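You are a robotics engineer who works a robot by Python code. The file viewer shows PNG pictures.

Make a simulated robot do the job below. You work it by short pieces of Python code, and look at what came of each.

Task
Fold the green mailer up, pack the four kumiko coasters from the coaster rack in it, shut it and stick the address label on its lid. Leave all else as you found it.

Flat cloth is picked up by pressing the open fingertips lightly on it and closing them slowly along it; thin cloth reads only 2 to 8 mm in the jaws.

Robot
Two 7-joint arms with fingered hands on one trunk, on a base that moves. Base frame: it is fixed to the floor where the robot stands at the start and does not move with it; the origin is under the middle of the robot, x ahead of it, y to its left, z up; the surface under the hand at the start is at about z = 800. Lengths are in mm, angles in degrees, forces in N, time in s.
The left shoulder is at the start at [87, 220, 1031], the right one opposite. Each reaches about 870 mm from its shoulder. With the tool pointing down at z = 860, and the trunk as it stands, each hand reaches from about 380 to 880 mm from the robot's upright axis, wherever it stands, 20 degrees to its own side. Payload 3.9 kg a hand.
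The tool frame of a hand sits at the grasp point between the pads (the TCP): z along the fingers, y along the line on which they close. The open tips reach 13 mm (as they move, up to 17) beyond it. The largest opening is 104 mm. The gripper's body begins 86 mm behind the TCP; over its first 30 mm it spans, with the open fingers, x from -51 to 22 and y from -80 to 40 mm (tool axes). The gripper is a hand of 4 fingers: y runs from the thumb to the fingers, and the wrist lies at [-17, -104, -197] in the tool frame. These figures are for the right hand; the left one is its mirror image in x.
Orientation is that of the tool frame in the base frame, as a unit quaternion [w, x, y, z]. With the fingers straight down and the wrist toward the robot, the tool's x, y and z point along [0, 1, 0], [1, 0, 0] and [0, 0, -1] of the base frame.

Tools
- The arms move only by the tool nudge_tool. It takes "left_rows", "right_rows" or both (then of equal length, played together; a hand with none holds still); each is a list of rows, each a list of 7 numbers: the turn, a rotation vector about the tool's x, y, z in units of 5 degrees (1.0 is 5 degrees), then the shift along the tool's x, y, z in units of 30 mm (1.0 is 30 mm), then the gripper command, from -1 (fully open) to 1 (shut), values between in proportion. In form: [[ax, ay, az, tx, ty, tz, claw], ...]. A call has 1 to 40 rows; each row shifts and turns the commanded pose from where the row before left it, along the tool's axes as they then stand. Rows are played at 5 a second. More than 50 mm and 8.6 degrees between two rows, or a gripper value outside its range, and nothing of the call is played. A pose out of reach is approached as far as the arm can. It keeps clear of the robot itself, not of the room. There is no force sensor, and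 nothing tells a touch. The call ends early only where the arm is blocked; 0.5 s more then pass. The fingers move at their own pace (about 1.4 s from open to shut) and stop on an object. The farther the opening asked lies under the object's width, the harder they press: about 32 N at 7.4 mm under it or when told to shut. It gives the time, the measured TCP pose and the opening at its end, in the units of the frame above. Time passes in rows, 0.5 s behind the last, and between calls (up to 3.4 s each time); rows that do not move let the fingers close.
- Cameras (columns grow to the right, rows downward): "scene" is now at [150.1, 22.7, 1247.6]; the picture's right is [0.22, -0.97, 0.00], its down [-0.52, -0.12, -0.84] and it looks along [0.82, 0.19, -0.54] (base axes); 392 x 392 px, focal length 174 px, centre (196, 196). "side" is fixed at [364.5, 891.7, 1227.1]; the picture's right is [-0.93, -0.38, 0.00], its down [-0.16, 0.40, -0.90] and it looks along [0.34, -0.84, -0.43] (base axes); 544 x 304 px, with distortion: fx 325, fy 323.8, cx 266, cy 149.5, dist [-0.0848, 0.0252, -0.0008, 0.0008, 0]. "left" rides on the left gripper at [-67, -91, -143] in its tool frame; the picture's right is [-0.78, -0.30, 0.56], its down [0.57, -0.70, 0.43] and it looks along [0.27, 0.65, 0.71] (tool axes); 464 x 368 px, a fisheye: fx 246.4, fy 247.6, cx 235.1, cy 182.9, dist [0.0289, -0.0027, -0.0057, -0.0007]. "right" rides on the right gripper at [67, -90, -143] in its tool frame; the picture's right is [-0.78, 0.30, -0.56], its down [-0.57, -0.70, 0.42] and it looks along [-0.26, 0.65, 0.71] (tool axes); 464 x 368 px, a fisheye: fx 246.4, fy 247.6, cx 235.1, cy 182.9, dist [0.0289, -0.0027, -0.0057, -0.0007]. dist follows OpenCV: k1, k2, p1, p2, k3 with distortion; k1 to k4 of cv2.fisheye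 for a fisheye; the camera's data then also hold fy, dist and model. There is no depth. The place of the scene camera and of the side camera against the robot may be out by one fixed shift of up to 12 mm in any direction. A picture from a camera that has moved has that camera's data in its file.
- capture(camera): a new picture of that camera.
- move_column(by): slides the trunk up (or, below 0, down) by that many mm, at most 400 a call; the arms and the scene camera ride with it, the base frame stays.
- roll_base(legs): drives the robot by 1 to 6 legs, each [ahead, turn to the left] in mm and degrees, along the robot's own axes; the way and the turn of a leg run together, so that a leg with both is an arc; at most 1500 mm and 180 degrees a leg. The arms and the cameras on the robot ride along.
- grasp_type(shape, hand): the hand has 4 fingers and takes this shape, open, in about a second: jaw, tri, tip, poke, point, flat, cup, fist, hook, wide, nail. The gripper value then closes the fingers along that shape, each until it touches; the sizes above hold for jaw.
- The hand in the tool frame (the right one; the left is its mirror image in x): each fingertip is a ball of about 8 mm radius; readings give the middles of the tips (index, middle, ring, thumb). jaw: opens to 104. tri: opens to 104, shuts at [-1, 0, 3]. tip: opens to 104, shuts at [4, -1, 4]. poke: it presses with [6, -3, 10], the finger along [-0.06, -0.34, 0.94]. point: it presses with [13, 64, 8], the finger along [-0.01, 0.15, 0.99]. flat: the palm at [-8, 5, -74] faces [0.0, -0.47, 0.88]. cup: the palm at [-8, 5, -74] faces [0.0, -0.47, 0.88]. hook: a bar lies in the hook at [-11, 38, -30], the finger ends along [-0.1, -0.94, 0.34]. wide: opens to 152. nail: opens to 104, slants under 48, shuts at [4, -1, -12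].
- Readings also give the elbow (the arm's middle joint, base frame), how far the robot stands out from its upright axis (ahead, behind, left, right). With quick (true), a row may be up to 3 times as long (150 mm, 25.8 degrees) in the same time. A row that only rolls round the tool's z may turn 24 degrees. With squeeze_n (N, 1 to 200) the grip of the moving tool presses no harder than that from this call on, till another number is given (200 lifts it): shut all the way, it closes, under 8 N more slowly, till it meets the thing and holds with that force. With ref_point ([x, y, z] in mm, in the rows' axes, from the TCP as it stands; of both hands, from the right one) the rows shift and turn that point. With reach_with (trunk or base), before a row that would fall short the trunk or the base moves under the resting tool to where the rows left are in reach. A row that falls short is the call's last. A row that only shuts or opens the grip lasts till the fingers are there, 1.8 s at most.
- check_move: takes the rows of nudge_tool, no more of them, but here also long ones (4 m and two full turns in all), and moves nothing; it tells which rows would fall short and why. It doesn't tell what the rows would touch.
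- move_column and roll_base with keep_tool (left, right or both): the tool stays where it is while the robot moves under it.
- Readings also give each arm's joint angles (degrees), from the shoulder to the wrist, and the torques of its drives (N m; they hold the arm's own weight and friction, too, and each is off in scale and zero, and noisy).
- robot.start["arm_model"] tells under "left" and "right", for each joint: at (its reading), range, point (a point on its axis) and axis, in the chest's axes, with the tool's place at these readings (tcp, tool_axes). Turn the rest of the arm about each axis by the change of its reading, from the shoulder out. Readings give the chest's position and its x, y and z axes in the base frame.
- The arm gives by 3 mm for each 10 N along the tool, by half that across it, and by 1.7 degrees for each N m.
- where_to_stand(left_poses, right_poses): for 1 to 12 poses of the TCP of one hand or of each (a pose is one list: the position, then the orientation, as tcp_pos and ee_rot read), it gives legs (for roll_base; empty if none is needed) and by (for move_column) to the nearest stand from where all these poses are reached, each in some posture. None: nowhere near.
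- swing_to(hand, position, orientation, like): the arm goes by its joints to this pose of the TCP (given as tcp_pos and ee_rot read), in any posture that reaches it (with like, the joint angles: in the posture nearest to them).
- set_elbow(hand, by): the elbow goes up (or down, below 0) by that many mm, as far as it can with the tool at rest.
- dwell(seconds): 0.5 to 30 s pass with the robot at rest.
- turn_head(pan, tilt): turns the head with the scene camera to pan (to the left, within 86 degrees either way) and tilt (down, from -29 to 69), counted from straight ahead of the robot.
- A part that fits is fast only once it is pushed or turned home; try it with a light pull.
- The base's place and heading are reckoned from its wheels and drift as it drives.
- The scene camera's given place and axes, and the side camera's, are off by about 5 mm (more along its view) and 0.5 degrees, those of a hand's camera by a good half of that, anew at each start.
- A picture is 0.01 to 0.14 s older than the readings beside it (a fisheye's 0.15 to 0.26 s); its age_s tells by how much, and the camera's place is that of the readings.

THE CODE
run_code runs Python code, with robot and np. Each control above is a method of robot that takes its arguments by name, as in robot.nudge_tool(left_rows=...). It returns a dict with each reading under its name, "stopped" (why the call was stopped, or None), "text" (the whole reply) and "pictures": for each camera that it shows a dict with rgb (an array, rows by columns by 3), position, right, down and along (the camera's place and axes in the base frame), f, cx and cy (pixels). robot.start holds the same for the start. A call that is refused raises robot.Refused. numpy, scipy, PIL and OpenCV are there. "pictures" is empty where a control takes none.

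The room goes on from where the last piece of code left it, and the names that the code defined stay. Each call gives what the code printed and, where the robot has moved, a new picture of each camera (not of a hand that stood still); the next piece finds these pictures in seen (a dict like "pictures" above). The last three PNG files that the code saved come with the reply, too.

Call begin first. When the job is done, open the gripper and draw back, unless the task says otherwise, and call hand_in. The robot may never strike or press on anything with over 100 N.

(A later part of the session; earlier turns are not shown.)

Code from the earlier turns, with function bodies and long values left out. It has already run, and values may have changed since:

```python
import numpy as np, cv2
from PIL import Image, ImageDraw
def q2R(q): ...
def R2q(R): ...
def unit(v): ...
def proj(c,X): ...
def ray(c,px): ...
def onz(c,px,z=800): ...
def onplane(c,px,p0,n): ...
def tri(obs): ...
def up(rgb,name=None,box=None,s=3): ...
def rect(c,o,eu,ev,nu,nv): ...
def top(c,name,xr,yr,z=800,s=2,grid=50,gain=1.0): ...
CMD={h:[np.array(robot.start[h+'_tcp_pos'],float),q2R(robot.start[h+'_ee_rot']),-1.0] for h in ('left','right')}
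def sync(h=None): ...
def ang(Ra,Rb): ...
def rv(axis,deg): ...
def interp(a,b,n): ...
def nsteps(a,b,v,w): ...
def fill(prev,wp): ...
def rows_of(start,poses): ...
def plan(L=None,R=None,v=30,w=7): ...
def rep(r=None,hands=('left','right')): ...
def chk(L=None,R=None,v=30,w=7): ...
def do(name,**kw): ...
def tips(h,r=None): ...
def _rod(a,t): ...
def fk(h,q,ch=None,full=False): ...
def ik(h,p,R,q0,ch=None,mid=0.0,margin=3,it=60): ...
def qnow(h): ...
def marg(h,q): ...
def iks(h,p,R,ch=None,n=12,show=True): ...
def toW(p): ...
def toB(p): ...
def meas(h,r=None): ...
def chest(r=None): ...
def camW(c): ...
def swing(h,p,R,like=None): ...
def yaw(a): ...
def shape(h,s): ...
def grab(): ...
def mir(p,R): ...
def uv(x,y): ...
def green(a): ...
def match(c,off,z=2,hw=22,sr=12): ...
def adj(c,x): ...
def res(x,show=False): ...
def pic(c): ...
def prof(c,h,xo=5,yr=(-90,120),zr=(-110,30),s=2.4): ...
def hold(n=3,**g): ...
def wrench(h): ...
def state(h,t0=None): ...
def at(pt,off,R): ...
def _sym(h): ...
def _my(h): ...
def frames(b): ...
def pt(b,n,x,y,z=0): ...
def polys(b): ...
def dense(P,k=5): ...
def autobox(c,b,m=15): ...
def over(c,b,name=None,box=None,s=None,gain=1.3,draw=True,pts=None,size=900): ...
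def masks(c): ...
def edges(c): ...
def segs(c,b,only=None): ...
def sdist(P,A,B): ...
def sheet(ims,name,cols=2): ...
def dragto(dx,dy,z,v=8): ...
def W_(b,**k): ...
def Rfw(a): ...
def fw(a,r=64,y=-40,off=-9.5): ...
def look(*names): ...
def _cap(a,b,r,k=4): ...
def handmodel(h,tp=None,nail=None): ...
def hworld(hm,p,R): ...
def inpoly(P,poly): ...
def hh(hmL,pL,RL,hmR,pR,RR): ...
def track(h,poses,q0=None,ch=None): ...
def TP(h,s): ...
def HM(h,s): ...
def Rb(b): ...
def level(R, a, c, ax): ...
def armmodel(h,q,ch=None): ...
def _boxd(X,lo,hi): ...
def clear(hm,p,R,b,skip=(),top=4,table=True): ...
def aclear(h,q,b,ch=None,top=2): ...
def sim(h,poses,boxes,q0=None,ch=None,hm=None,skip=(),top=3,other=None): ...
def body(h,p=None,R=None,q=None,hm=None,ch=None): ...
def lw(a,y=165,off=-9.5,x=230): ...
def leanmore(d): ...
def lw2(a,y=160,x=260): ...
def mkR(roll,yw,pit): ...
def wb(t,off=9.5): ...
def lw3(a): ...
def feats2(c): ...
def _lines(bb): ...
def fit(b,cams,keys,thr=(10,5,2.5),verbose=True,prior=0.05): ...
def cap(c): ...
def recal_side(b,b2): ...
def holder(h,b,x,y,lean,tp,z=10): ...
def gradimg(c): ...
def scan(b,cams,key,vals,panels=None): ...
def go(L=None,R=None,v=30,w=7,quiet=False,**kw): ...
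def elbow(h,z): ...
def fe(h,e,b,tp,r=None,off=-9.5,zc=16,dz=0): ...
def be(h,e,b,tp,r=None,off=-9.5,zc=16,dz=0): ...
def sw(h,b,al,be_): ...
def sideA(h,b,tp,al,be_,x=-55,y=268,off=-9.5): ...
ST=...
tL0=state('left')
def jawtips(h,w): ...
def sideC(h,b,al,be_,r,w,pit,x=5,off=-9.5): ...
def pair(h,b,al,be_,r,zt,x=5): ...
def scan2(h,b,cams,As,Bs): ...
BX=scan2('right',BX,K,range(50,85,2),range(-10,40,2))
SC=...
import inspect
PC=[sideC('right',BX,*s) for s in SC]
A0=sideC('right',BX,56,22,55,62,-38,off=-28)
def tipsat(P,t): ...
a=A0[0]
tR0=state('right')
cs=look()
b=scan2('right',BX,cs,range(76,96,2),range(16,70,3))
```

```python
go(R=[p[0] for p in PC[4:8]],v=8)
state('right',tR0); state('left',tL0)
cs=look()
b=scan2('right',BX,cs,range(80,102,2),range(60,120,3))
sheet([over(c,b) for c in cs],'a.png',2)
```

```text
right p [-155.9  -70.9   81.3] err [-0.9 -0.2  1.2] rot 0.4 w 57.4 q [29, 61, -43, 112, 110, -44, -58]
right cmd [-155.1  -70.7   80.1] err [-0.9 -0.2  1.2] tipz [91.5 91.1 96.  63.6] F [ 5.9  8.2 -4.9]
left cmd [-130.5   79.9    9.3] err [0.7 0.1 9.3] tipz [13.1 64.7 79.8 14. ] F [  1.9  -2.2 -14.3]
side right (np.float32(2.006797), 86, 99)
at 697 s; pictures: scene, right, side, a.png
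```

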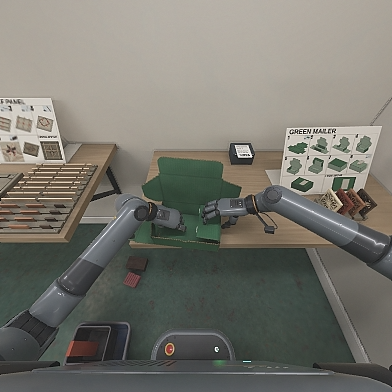

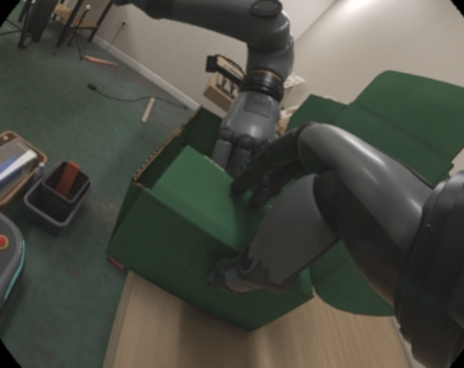

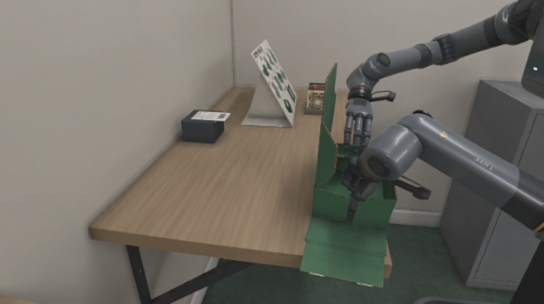

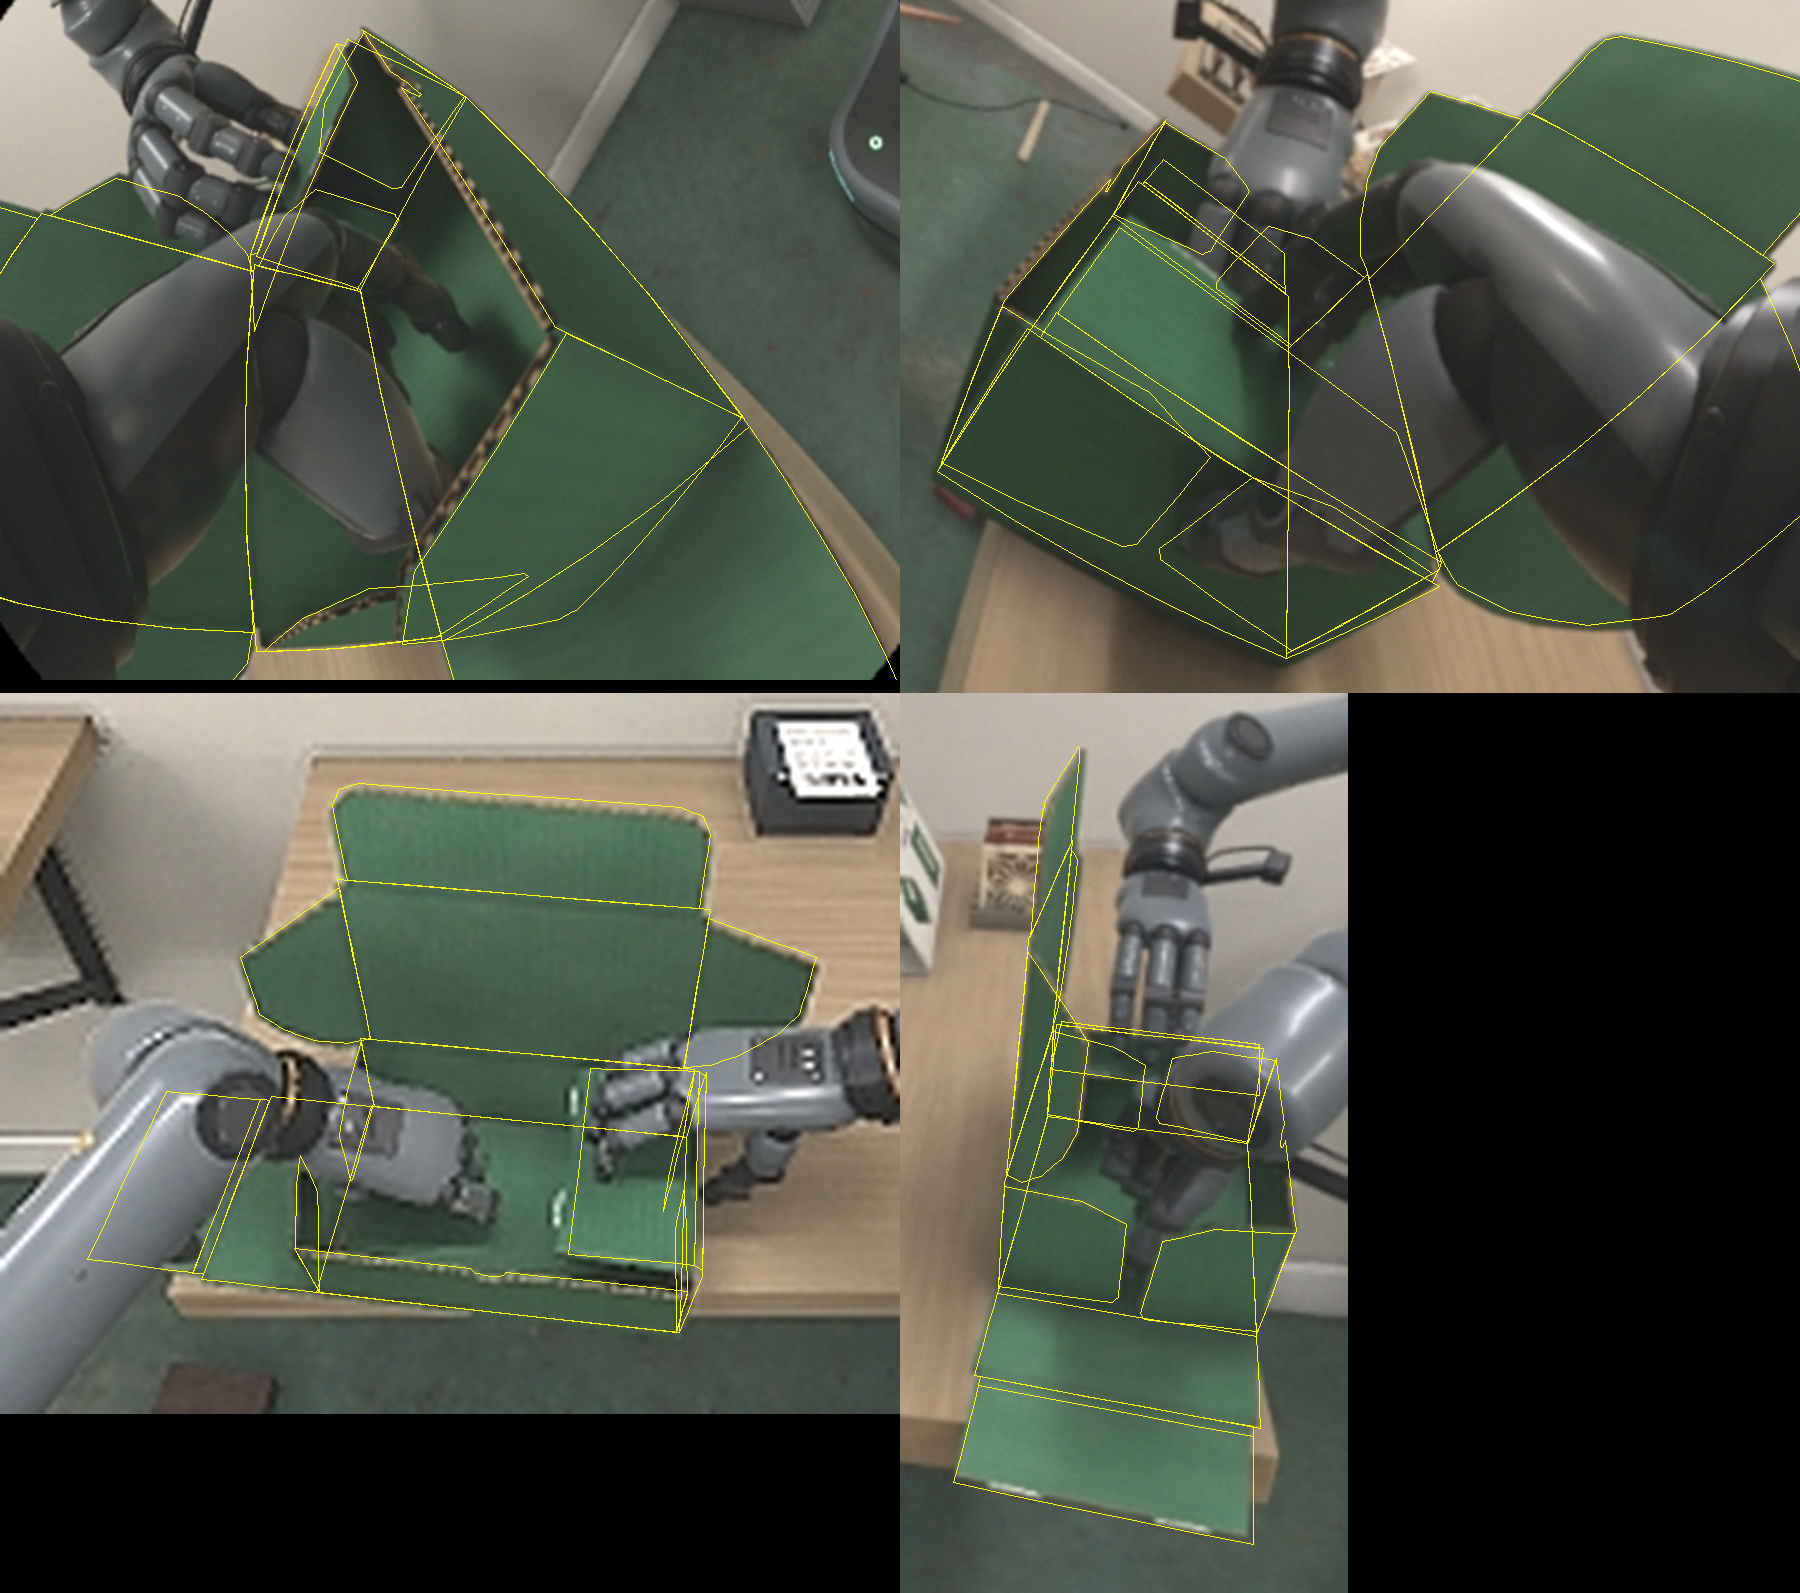

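```python
go(R=[p[0] for p in PC[8:14]],v=5,w=4)
state('right',tR0); state('left',tL0)
cs=look()
b=scan2('right',BX,cs,range(80,102,2),range(120,180,3))
sheet([over(c,b) for c in cs],'a.png',2)
```

```text
right p [-157.1  -79.9   48.8] err [-1.1 -1.1 -0.1] rot 0.3 w 35.8 q [43, 58, -59, 114, 82, -53, -29]
right cmd [-156.   -78.7   48.9] err [-1.1 -1.1 -0.1] tipz [43.5 43.8 48.2 46.7] F [ 10.2  11.1 -10.1]
left cmd [-130.5   79.9    9.3] err [0.7 0.  9.3] tipz [13.1 64.6 79.8 14. ] F [  0.1  -2.  -13.3]
side right (np.float32(1.9769437), 88, 156)
at 701 s; pictures: scene, right, side, a.png
```

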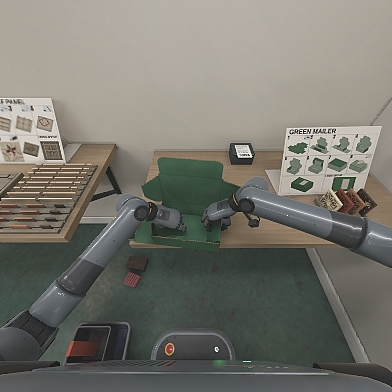

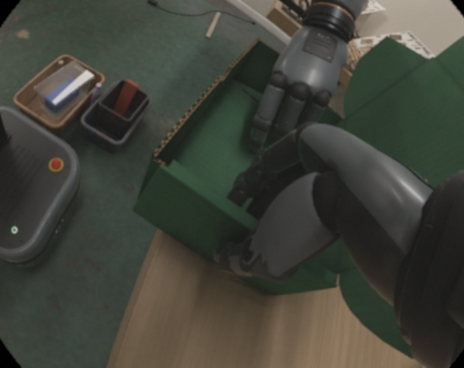

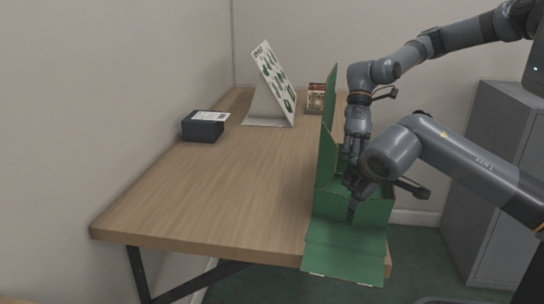

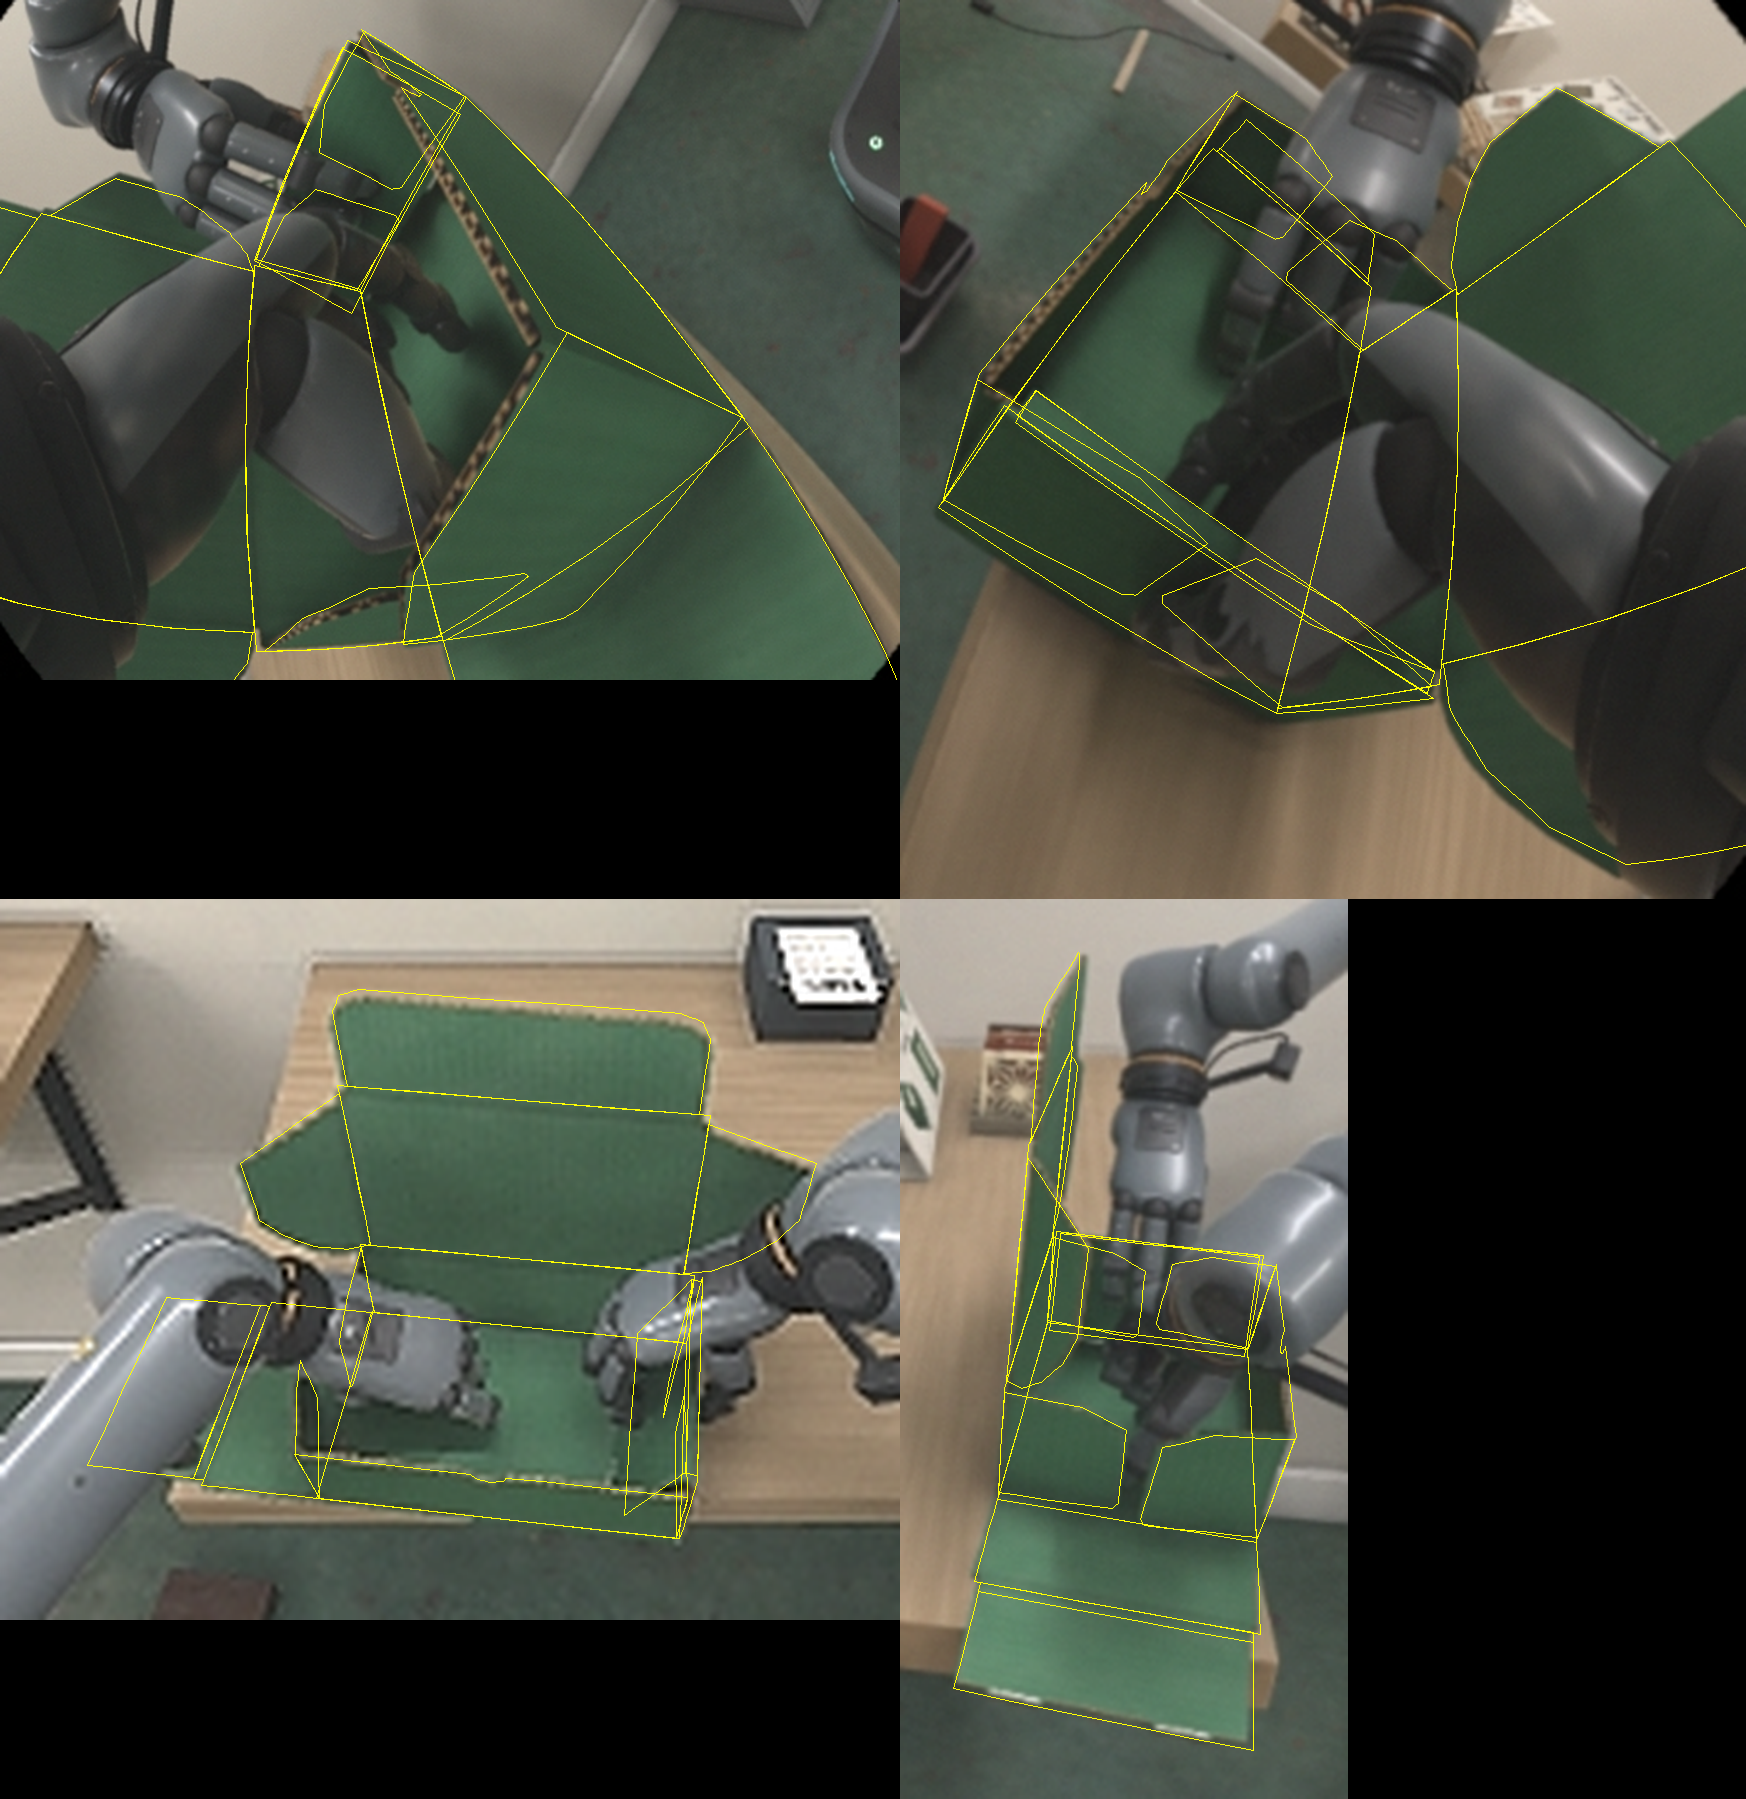

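```python
go(R=[p[0] for p in PC[14:]],v=4,w=4)
state('right',tR0); state('left',tL0)
r=hold(4,right=1.0,squeeze_n=25)
rep('right') if False else None
print(meas('right')[0].round(1),tips('right').round(1))
state('right',tR0)
cs=look()
BX=W_(BX,F=89,FR=90,BR=90,B=90)
b=scan2('right',BX,cs,range(84,98,1),range(160,186,2))
sheet([over(c,b) for c in cs],'a.png',2)
```

```text
right p [-157.8  -89.    39.3] err [-0.6  1.   4.7] rot 0.5 w 22.6 q [42, 59, -60, 113, 82, -52, -31]
right cmd [-157.2  -90.    34.6] err [-0.6  1.   4.7] tipz [34.4 35.2 38.9 38.7] F [ 10.    7.1 -15.1]
left cmd [-130.5   79.9    9.3] err [0.7 0.4 9.6] tipz [13.5 64.9 80.1 14.2] F [  0.1  -1.8 -13.8]
right w 19.8 [[8.2, 17.0, 3.2], [-11.7, 18.0, 3.5], [-30.7, 17.9, -0.9], [-0.4, -12.8, 1.1]]
[-157.6  -88.9   38.2] [[-163.9  -71.3   34.2]
 [-144.   -72.4   34. ]
 [-125.2  -74.3   38.4]
 [-158.5 -101.7   37.7]]
right cmd [-157.2  -90.    34.6] err [-0.4  1.1  3.6] tipz [34.2 34.  38.4 37.7] F [  8.9   6.3 -12.8]
side right (np.float32(1.9547412), 87, 184)
at 705 s; pictures: scene, right, side, a.png
```

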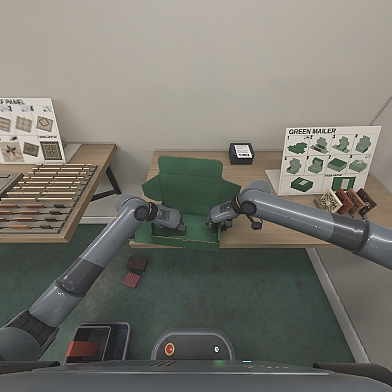

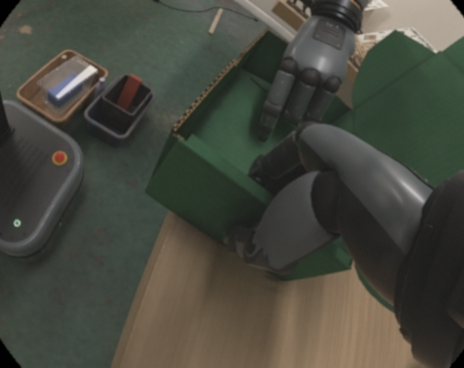

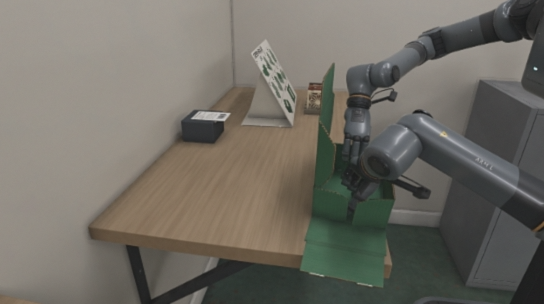

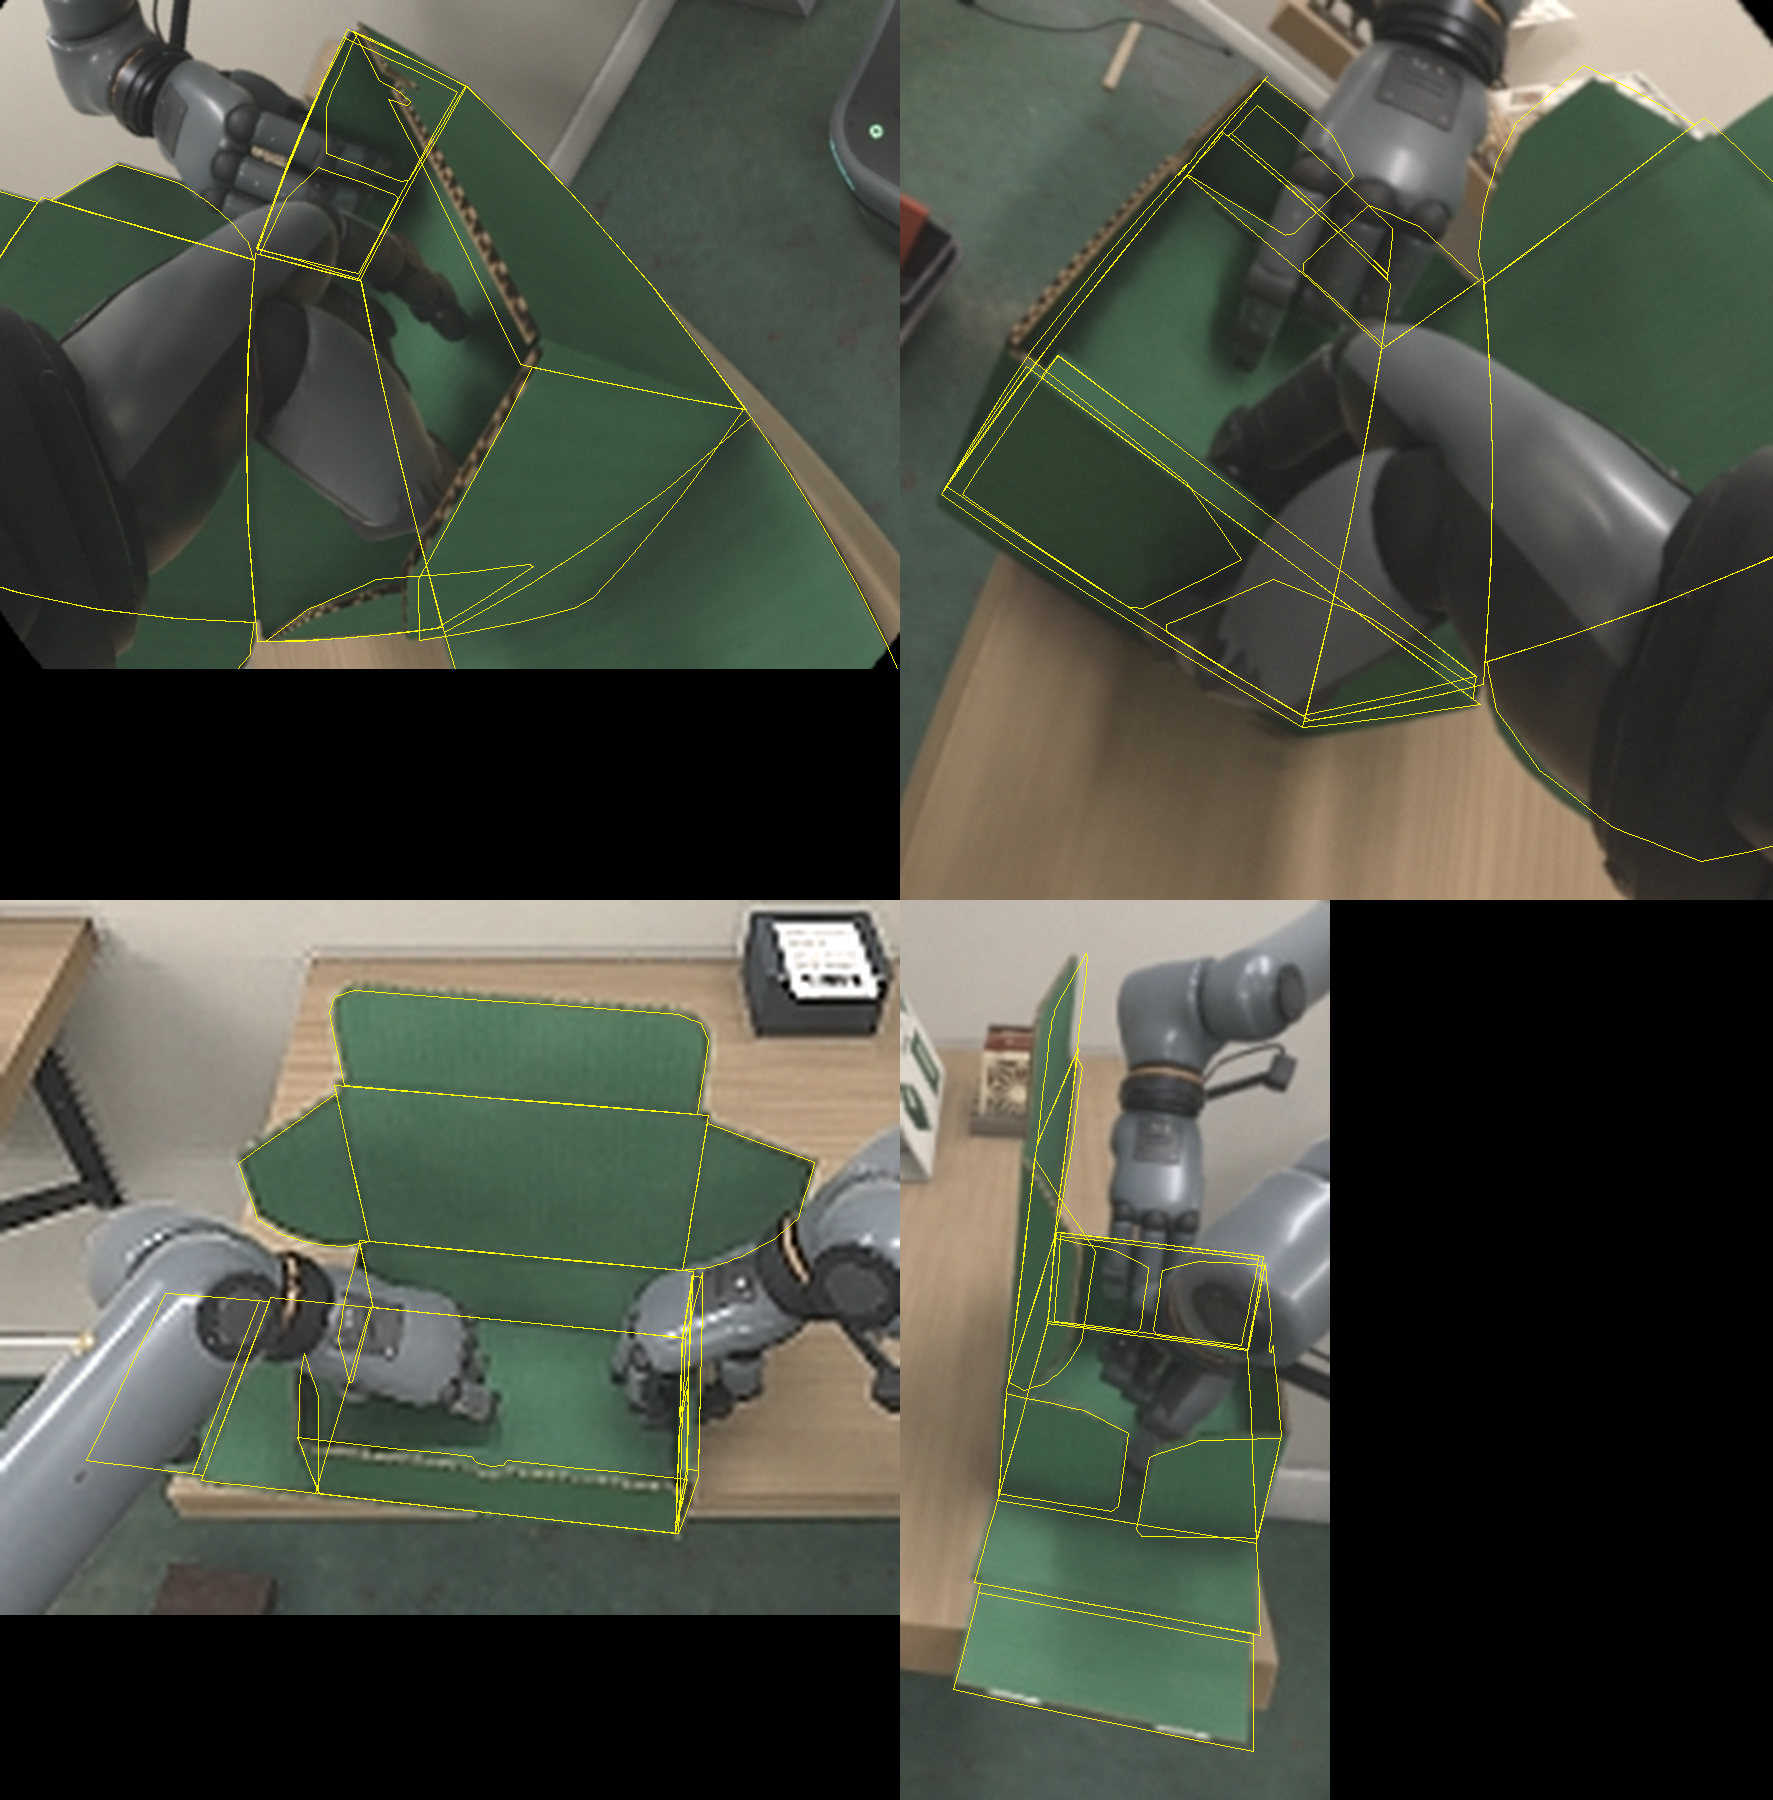

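```python
r=hold(5,right=1.0,squeeze_n=200)
state('right',tR0)
cs=look()
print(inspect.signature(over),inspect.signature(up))
ims=[Image.fromarray(cs[0]['rgb'][0:190,120:310]).resize((900,900),Image.BICUBIC),Image.fromarray(cs[1]['rgb'][100:300,120:320]).resize((900,900),Image.BICUBIC)]
ims=[Image.fromarray(np.clip(np.asarray(i).astype(float)*1.9,0,255).astype('uint8')) for i in ims]
sheet(ims,'a.png',2)
```

```text
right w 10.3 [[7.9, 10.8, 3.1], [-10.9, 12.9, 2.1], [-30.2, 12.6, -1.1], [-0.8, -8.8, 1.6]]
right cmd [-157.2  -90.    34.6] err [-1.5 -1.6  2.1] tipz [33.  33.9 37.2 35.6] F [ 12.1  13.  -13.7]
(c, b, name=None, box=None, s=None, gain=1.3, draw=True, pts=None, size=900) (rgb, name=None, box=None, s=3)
at 706 s; pictures: scene, right, side, a.png
```

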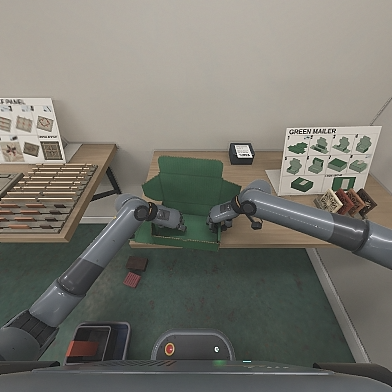

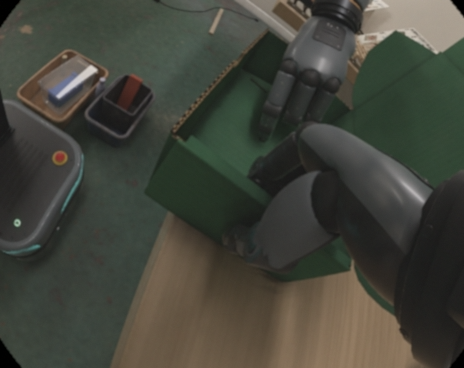

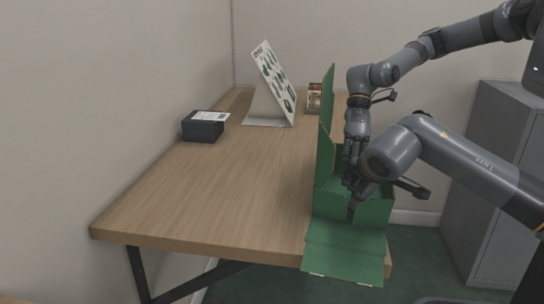

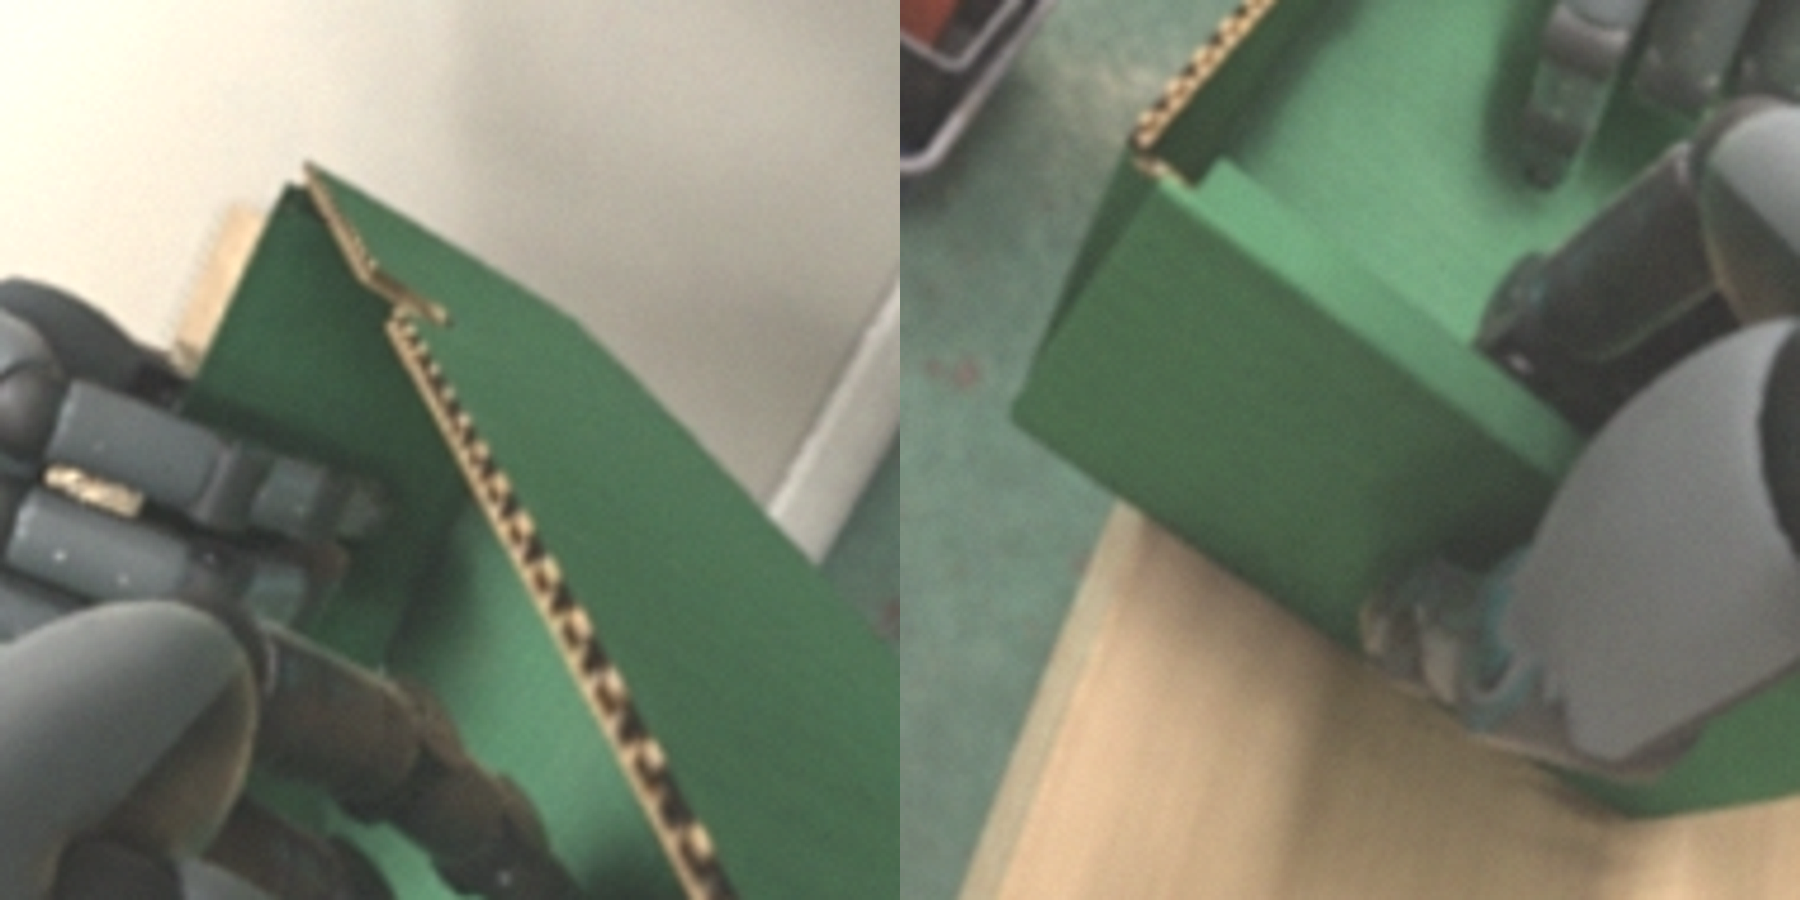

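```python
p,R,g=CMD['right']
hold(3,right=1-2*44/104)
print(tips('right').round(1))
go(R=[[p+[0,0,90],R,1-2*44/104]],v=15)
cs=look()
BX=W_(BX,OR=90,SR=90,IR=90)
b=scan2('right',BX,cs,range(80,98,1),range(140,186,2))
sheet([over(c,b,gain=1.8) for c in cs],'a.png',2)
sheet([over(c,b,draw=False,gain=1.8) for c in cs[:2]],'b.png',2)
```

```text
right w 43.5 [[9.0, 28.8, 4.1], [-10.6, 30.2, 3.7], [-32.4, 31.0, -0.1], [0.2, -30.5, 3.0]]
[[-163.7  -62.5   29.5]
 [-144.   -63.2   29.8]
 [-122.2  -64.5   33.6]
 [-161.3 -122.3   33.7]]
right p [-158.7  -91.7  124.4] err [-1.4 -1.7 -0.2] rot 0.2 w 43.5 q [47, 65, -54, 120, 89, -58, -26]
side right (np.float32(2.1195123), 87, 166)
at 710 s; pictures: scene, right, side, a.png, b.png
```

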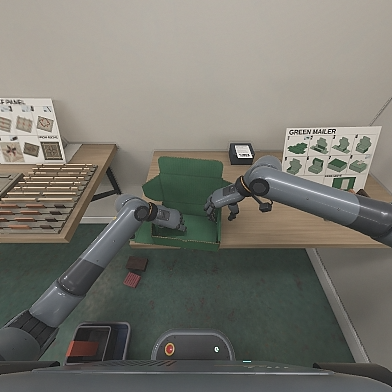

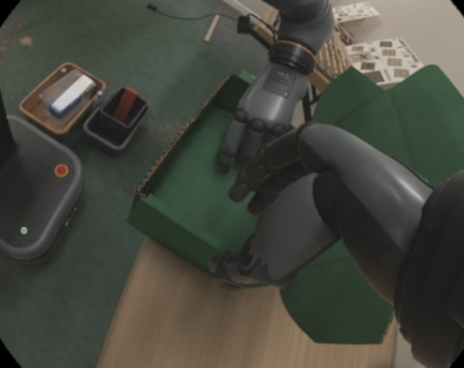

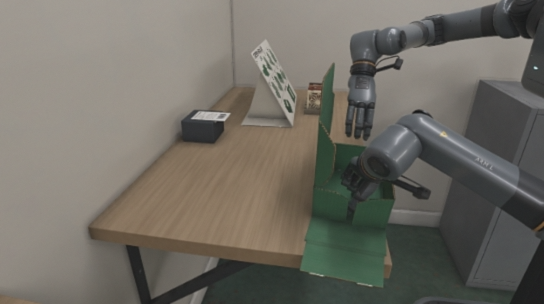

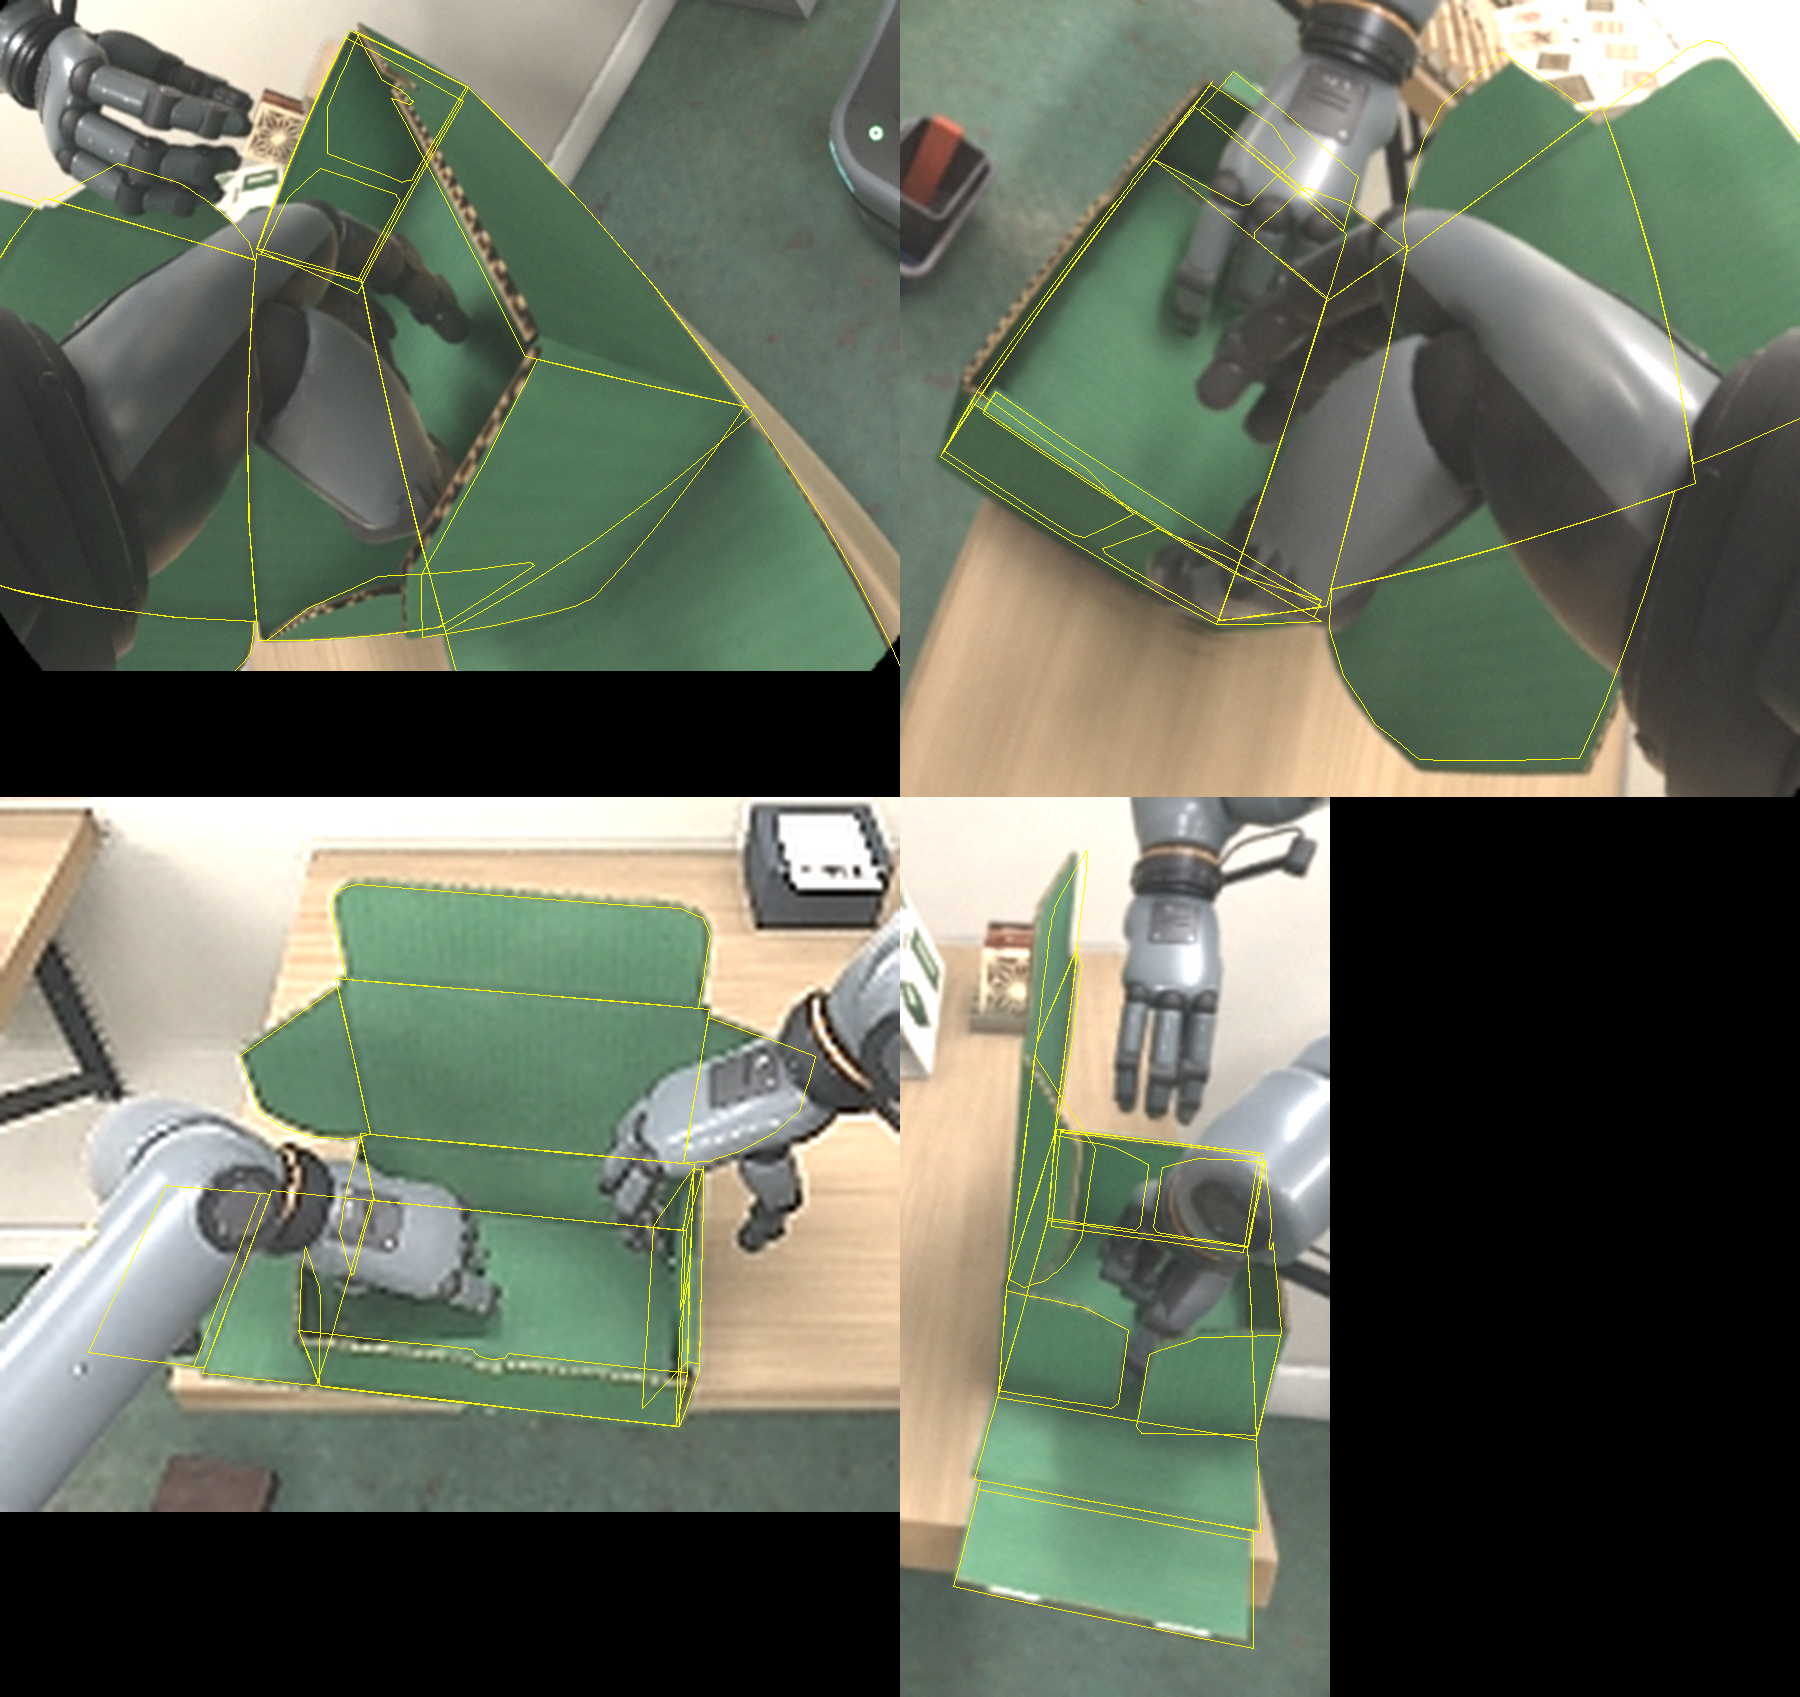

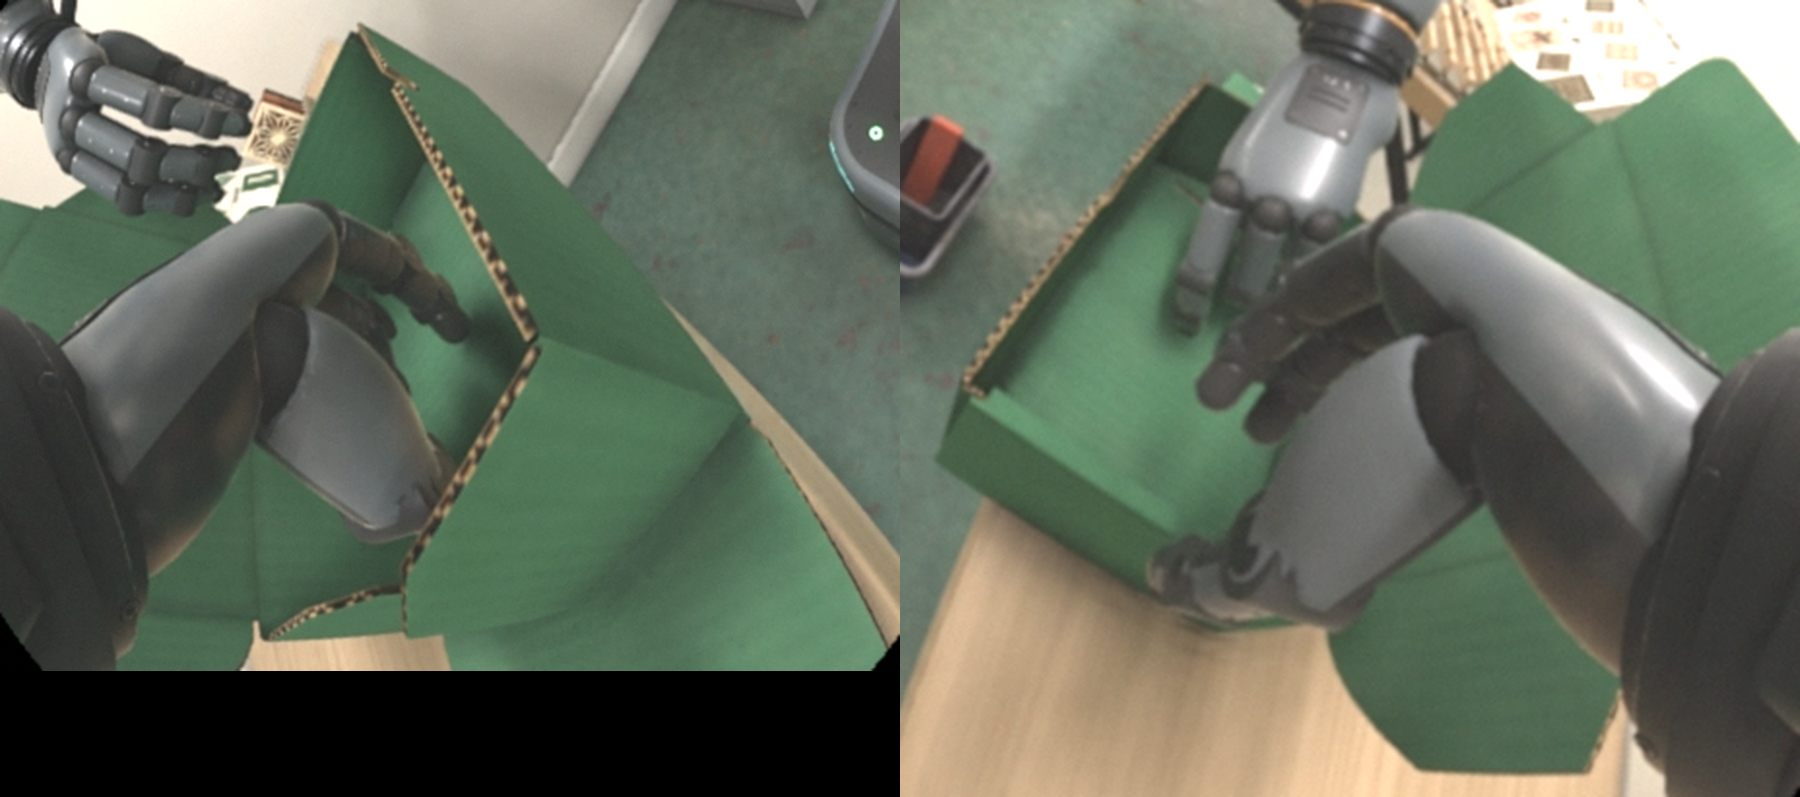

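```python
BX=W_(BX,OR=90,SR=90,IR=90,F=86,B=88.5,lid=0.5,FR=90,BR=90)
print(TP.keys() if isinstance(TP,dict) else TP)
print({k:(np.round(v,0).tolist()) for k,v in TP.items()} if isinstance(TP,dict) else '')
print(HM.keys())
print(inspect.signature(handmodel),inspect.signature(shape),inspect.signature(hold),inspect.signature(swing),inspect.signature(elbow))
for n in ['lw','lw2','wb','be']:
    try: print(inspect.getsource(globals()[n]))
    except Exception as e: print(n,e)
print(ST)
p,R,g=CMD['left']; print(p,R.round(2),g,qnow('left'))
sim('left',[[p+[0,0,z],R,g] for z in (8,40,80,120,160)],[BX]*5)
```

```text
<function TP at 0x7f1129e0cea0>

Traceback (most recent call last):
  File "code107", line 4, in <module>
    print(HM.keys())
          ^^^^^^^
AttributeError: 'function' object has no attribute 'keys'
at 710 s; pictures: none, as the robot has not moved
```

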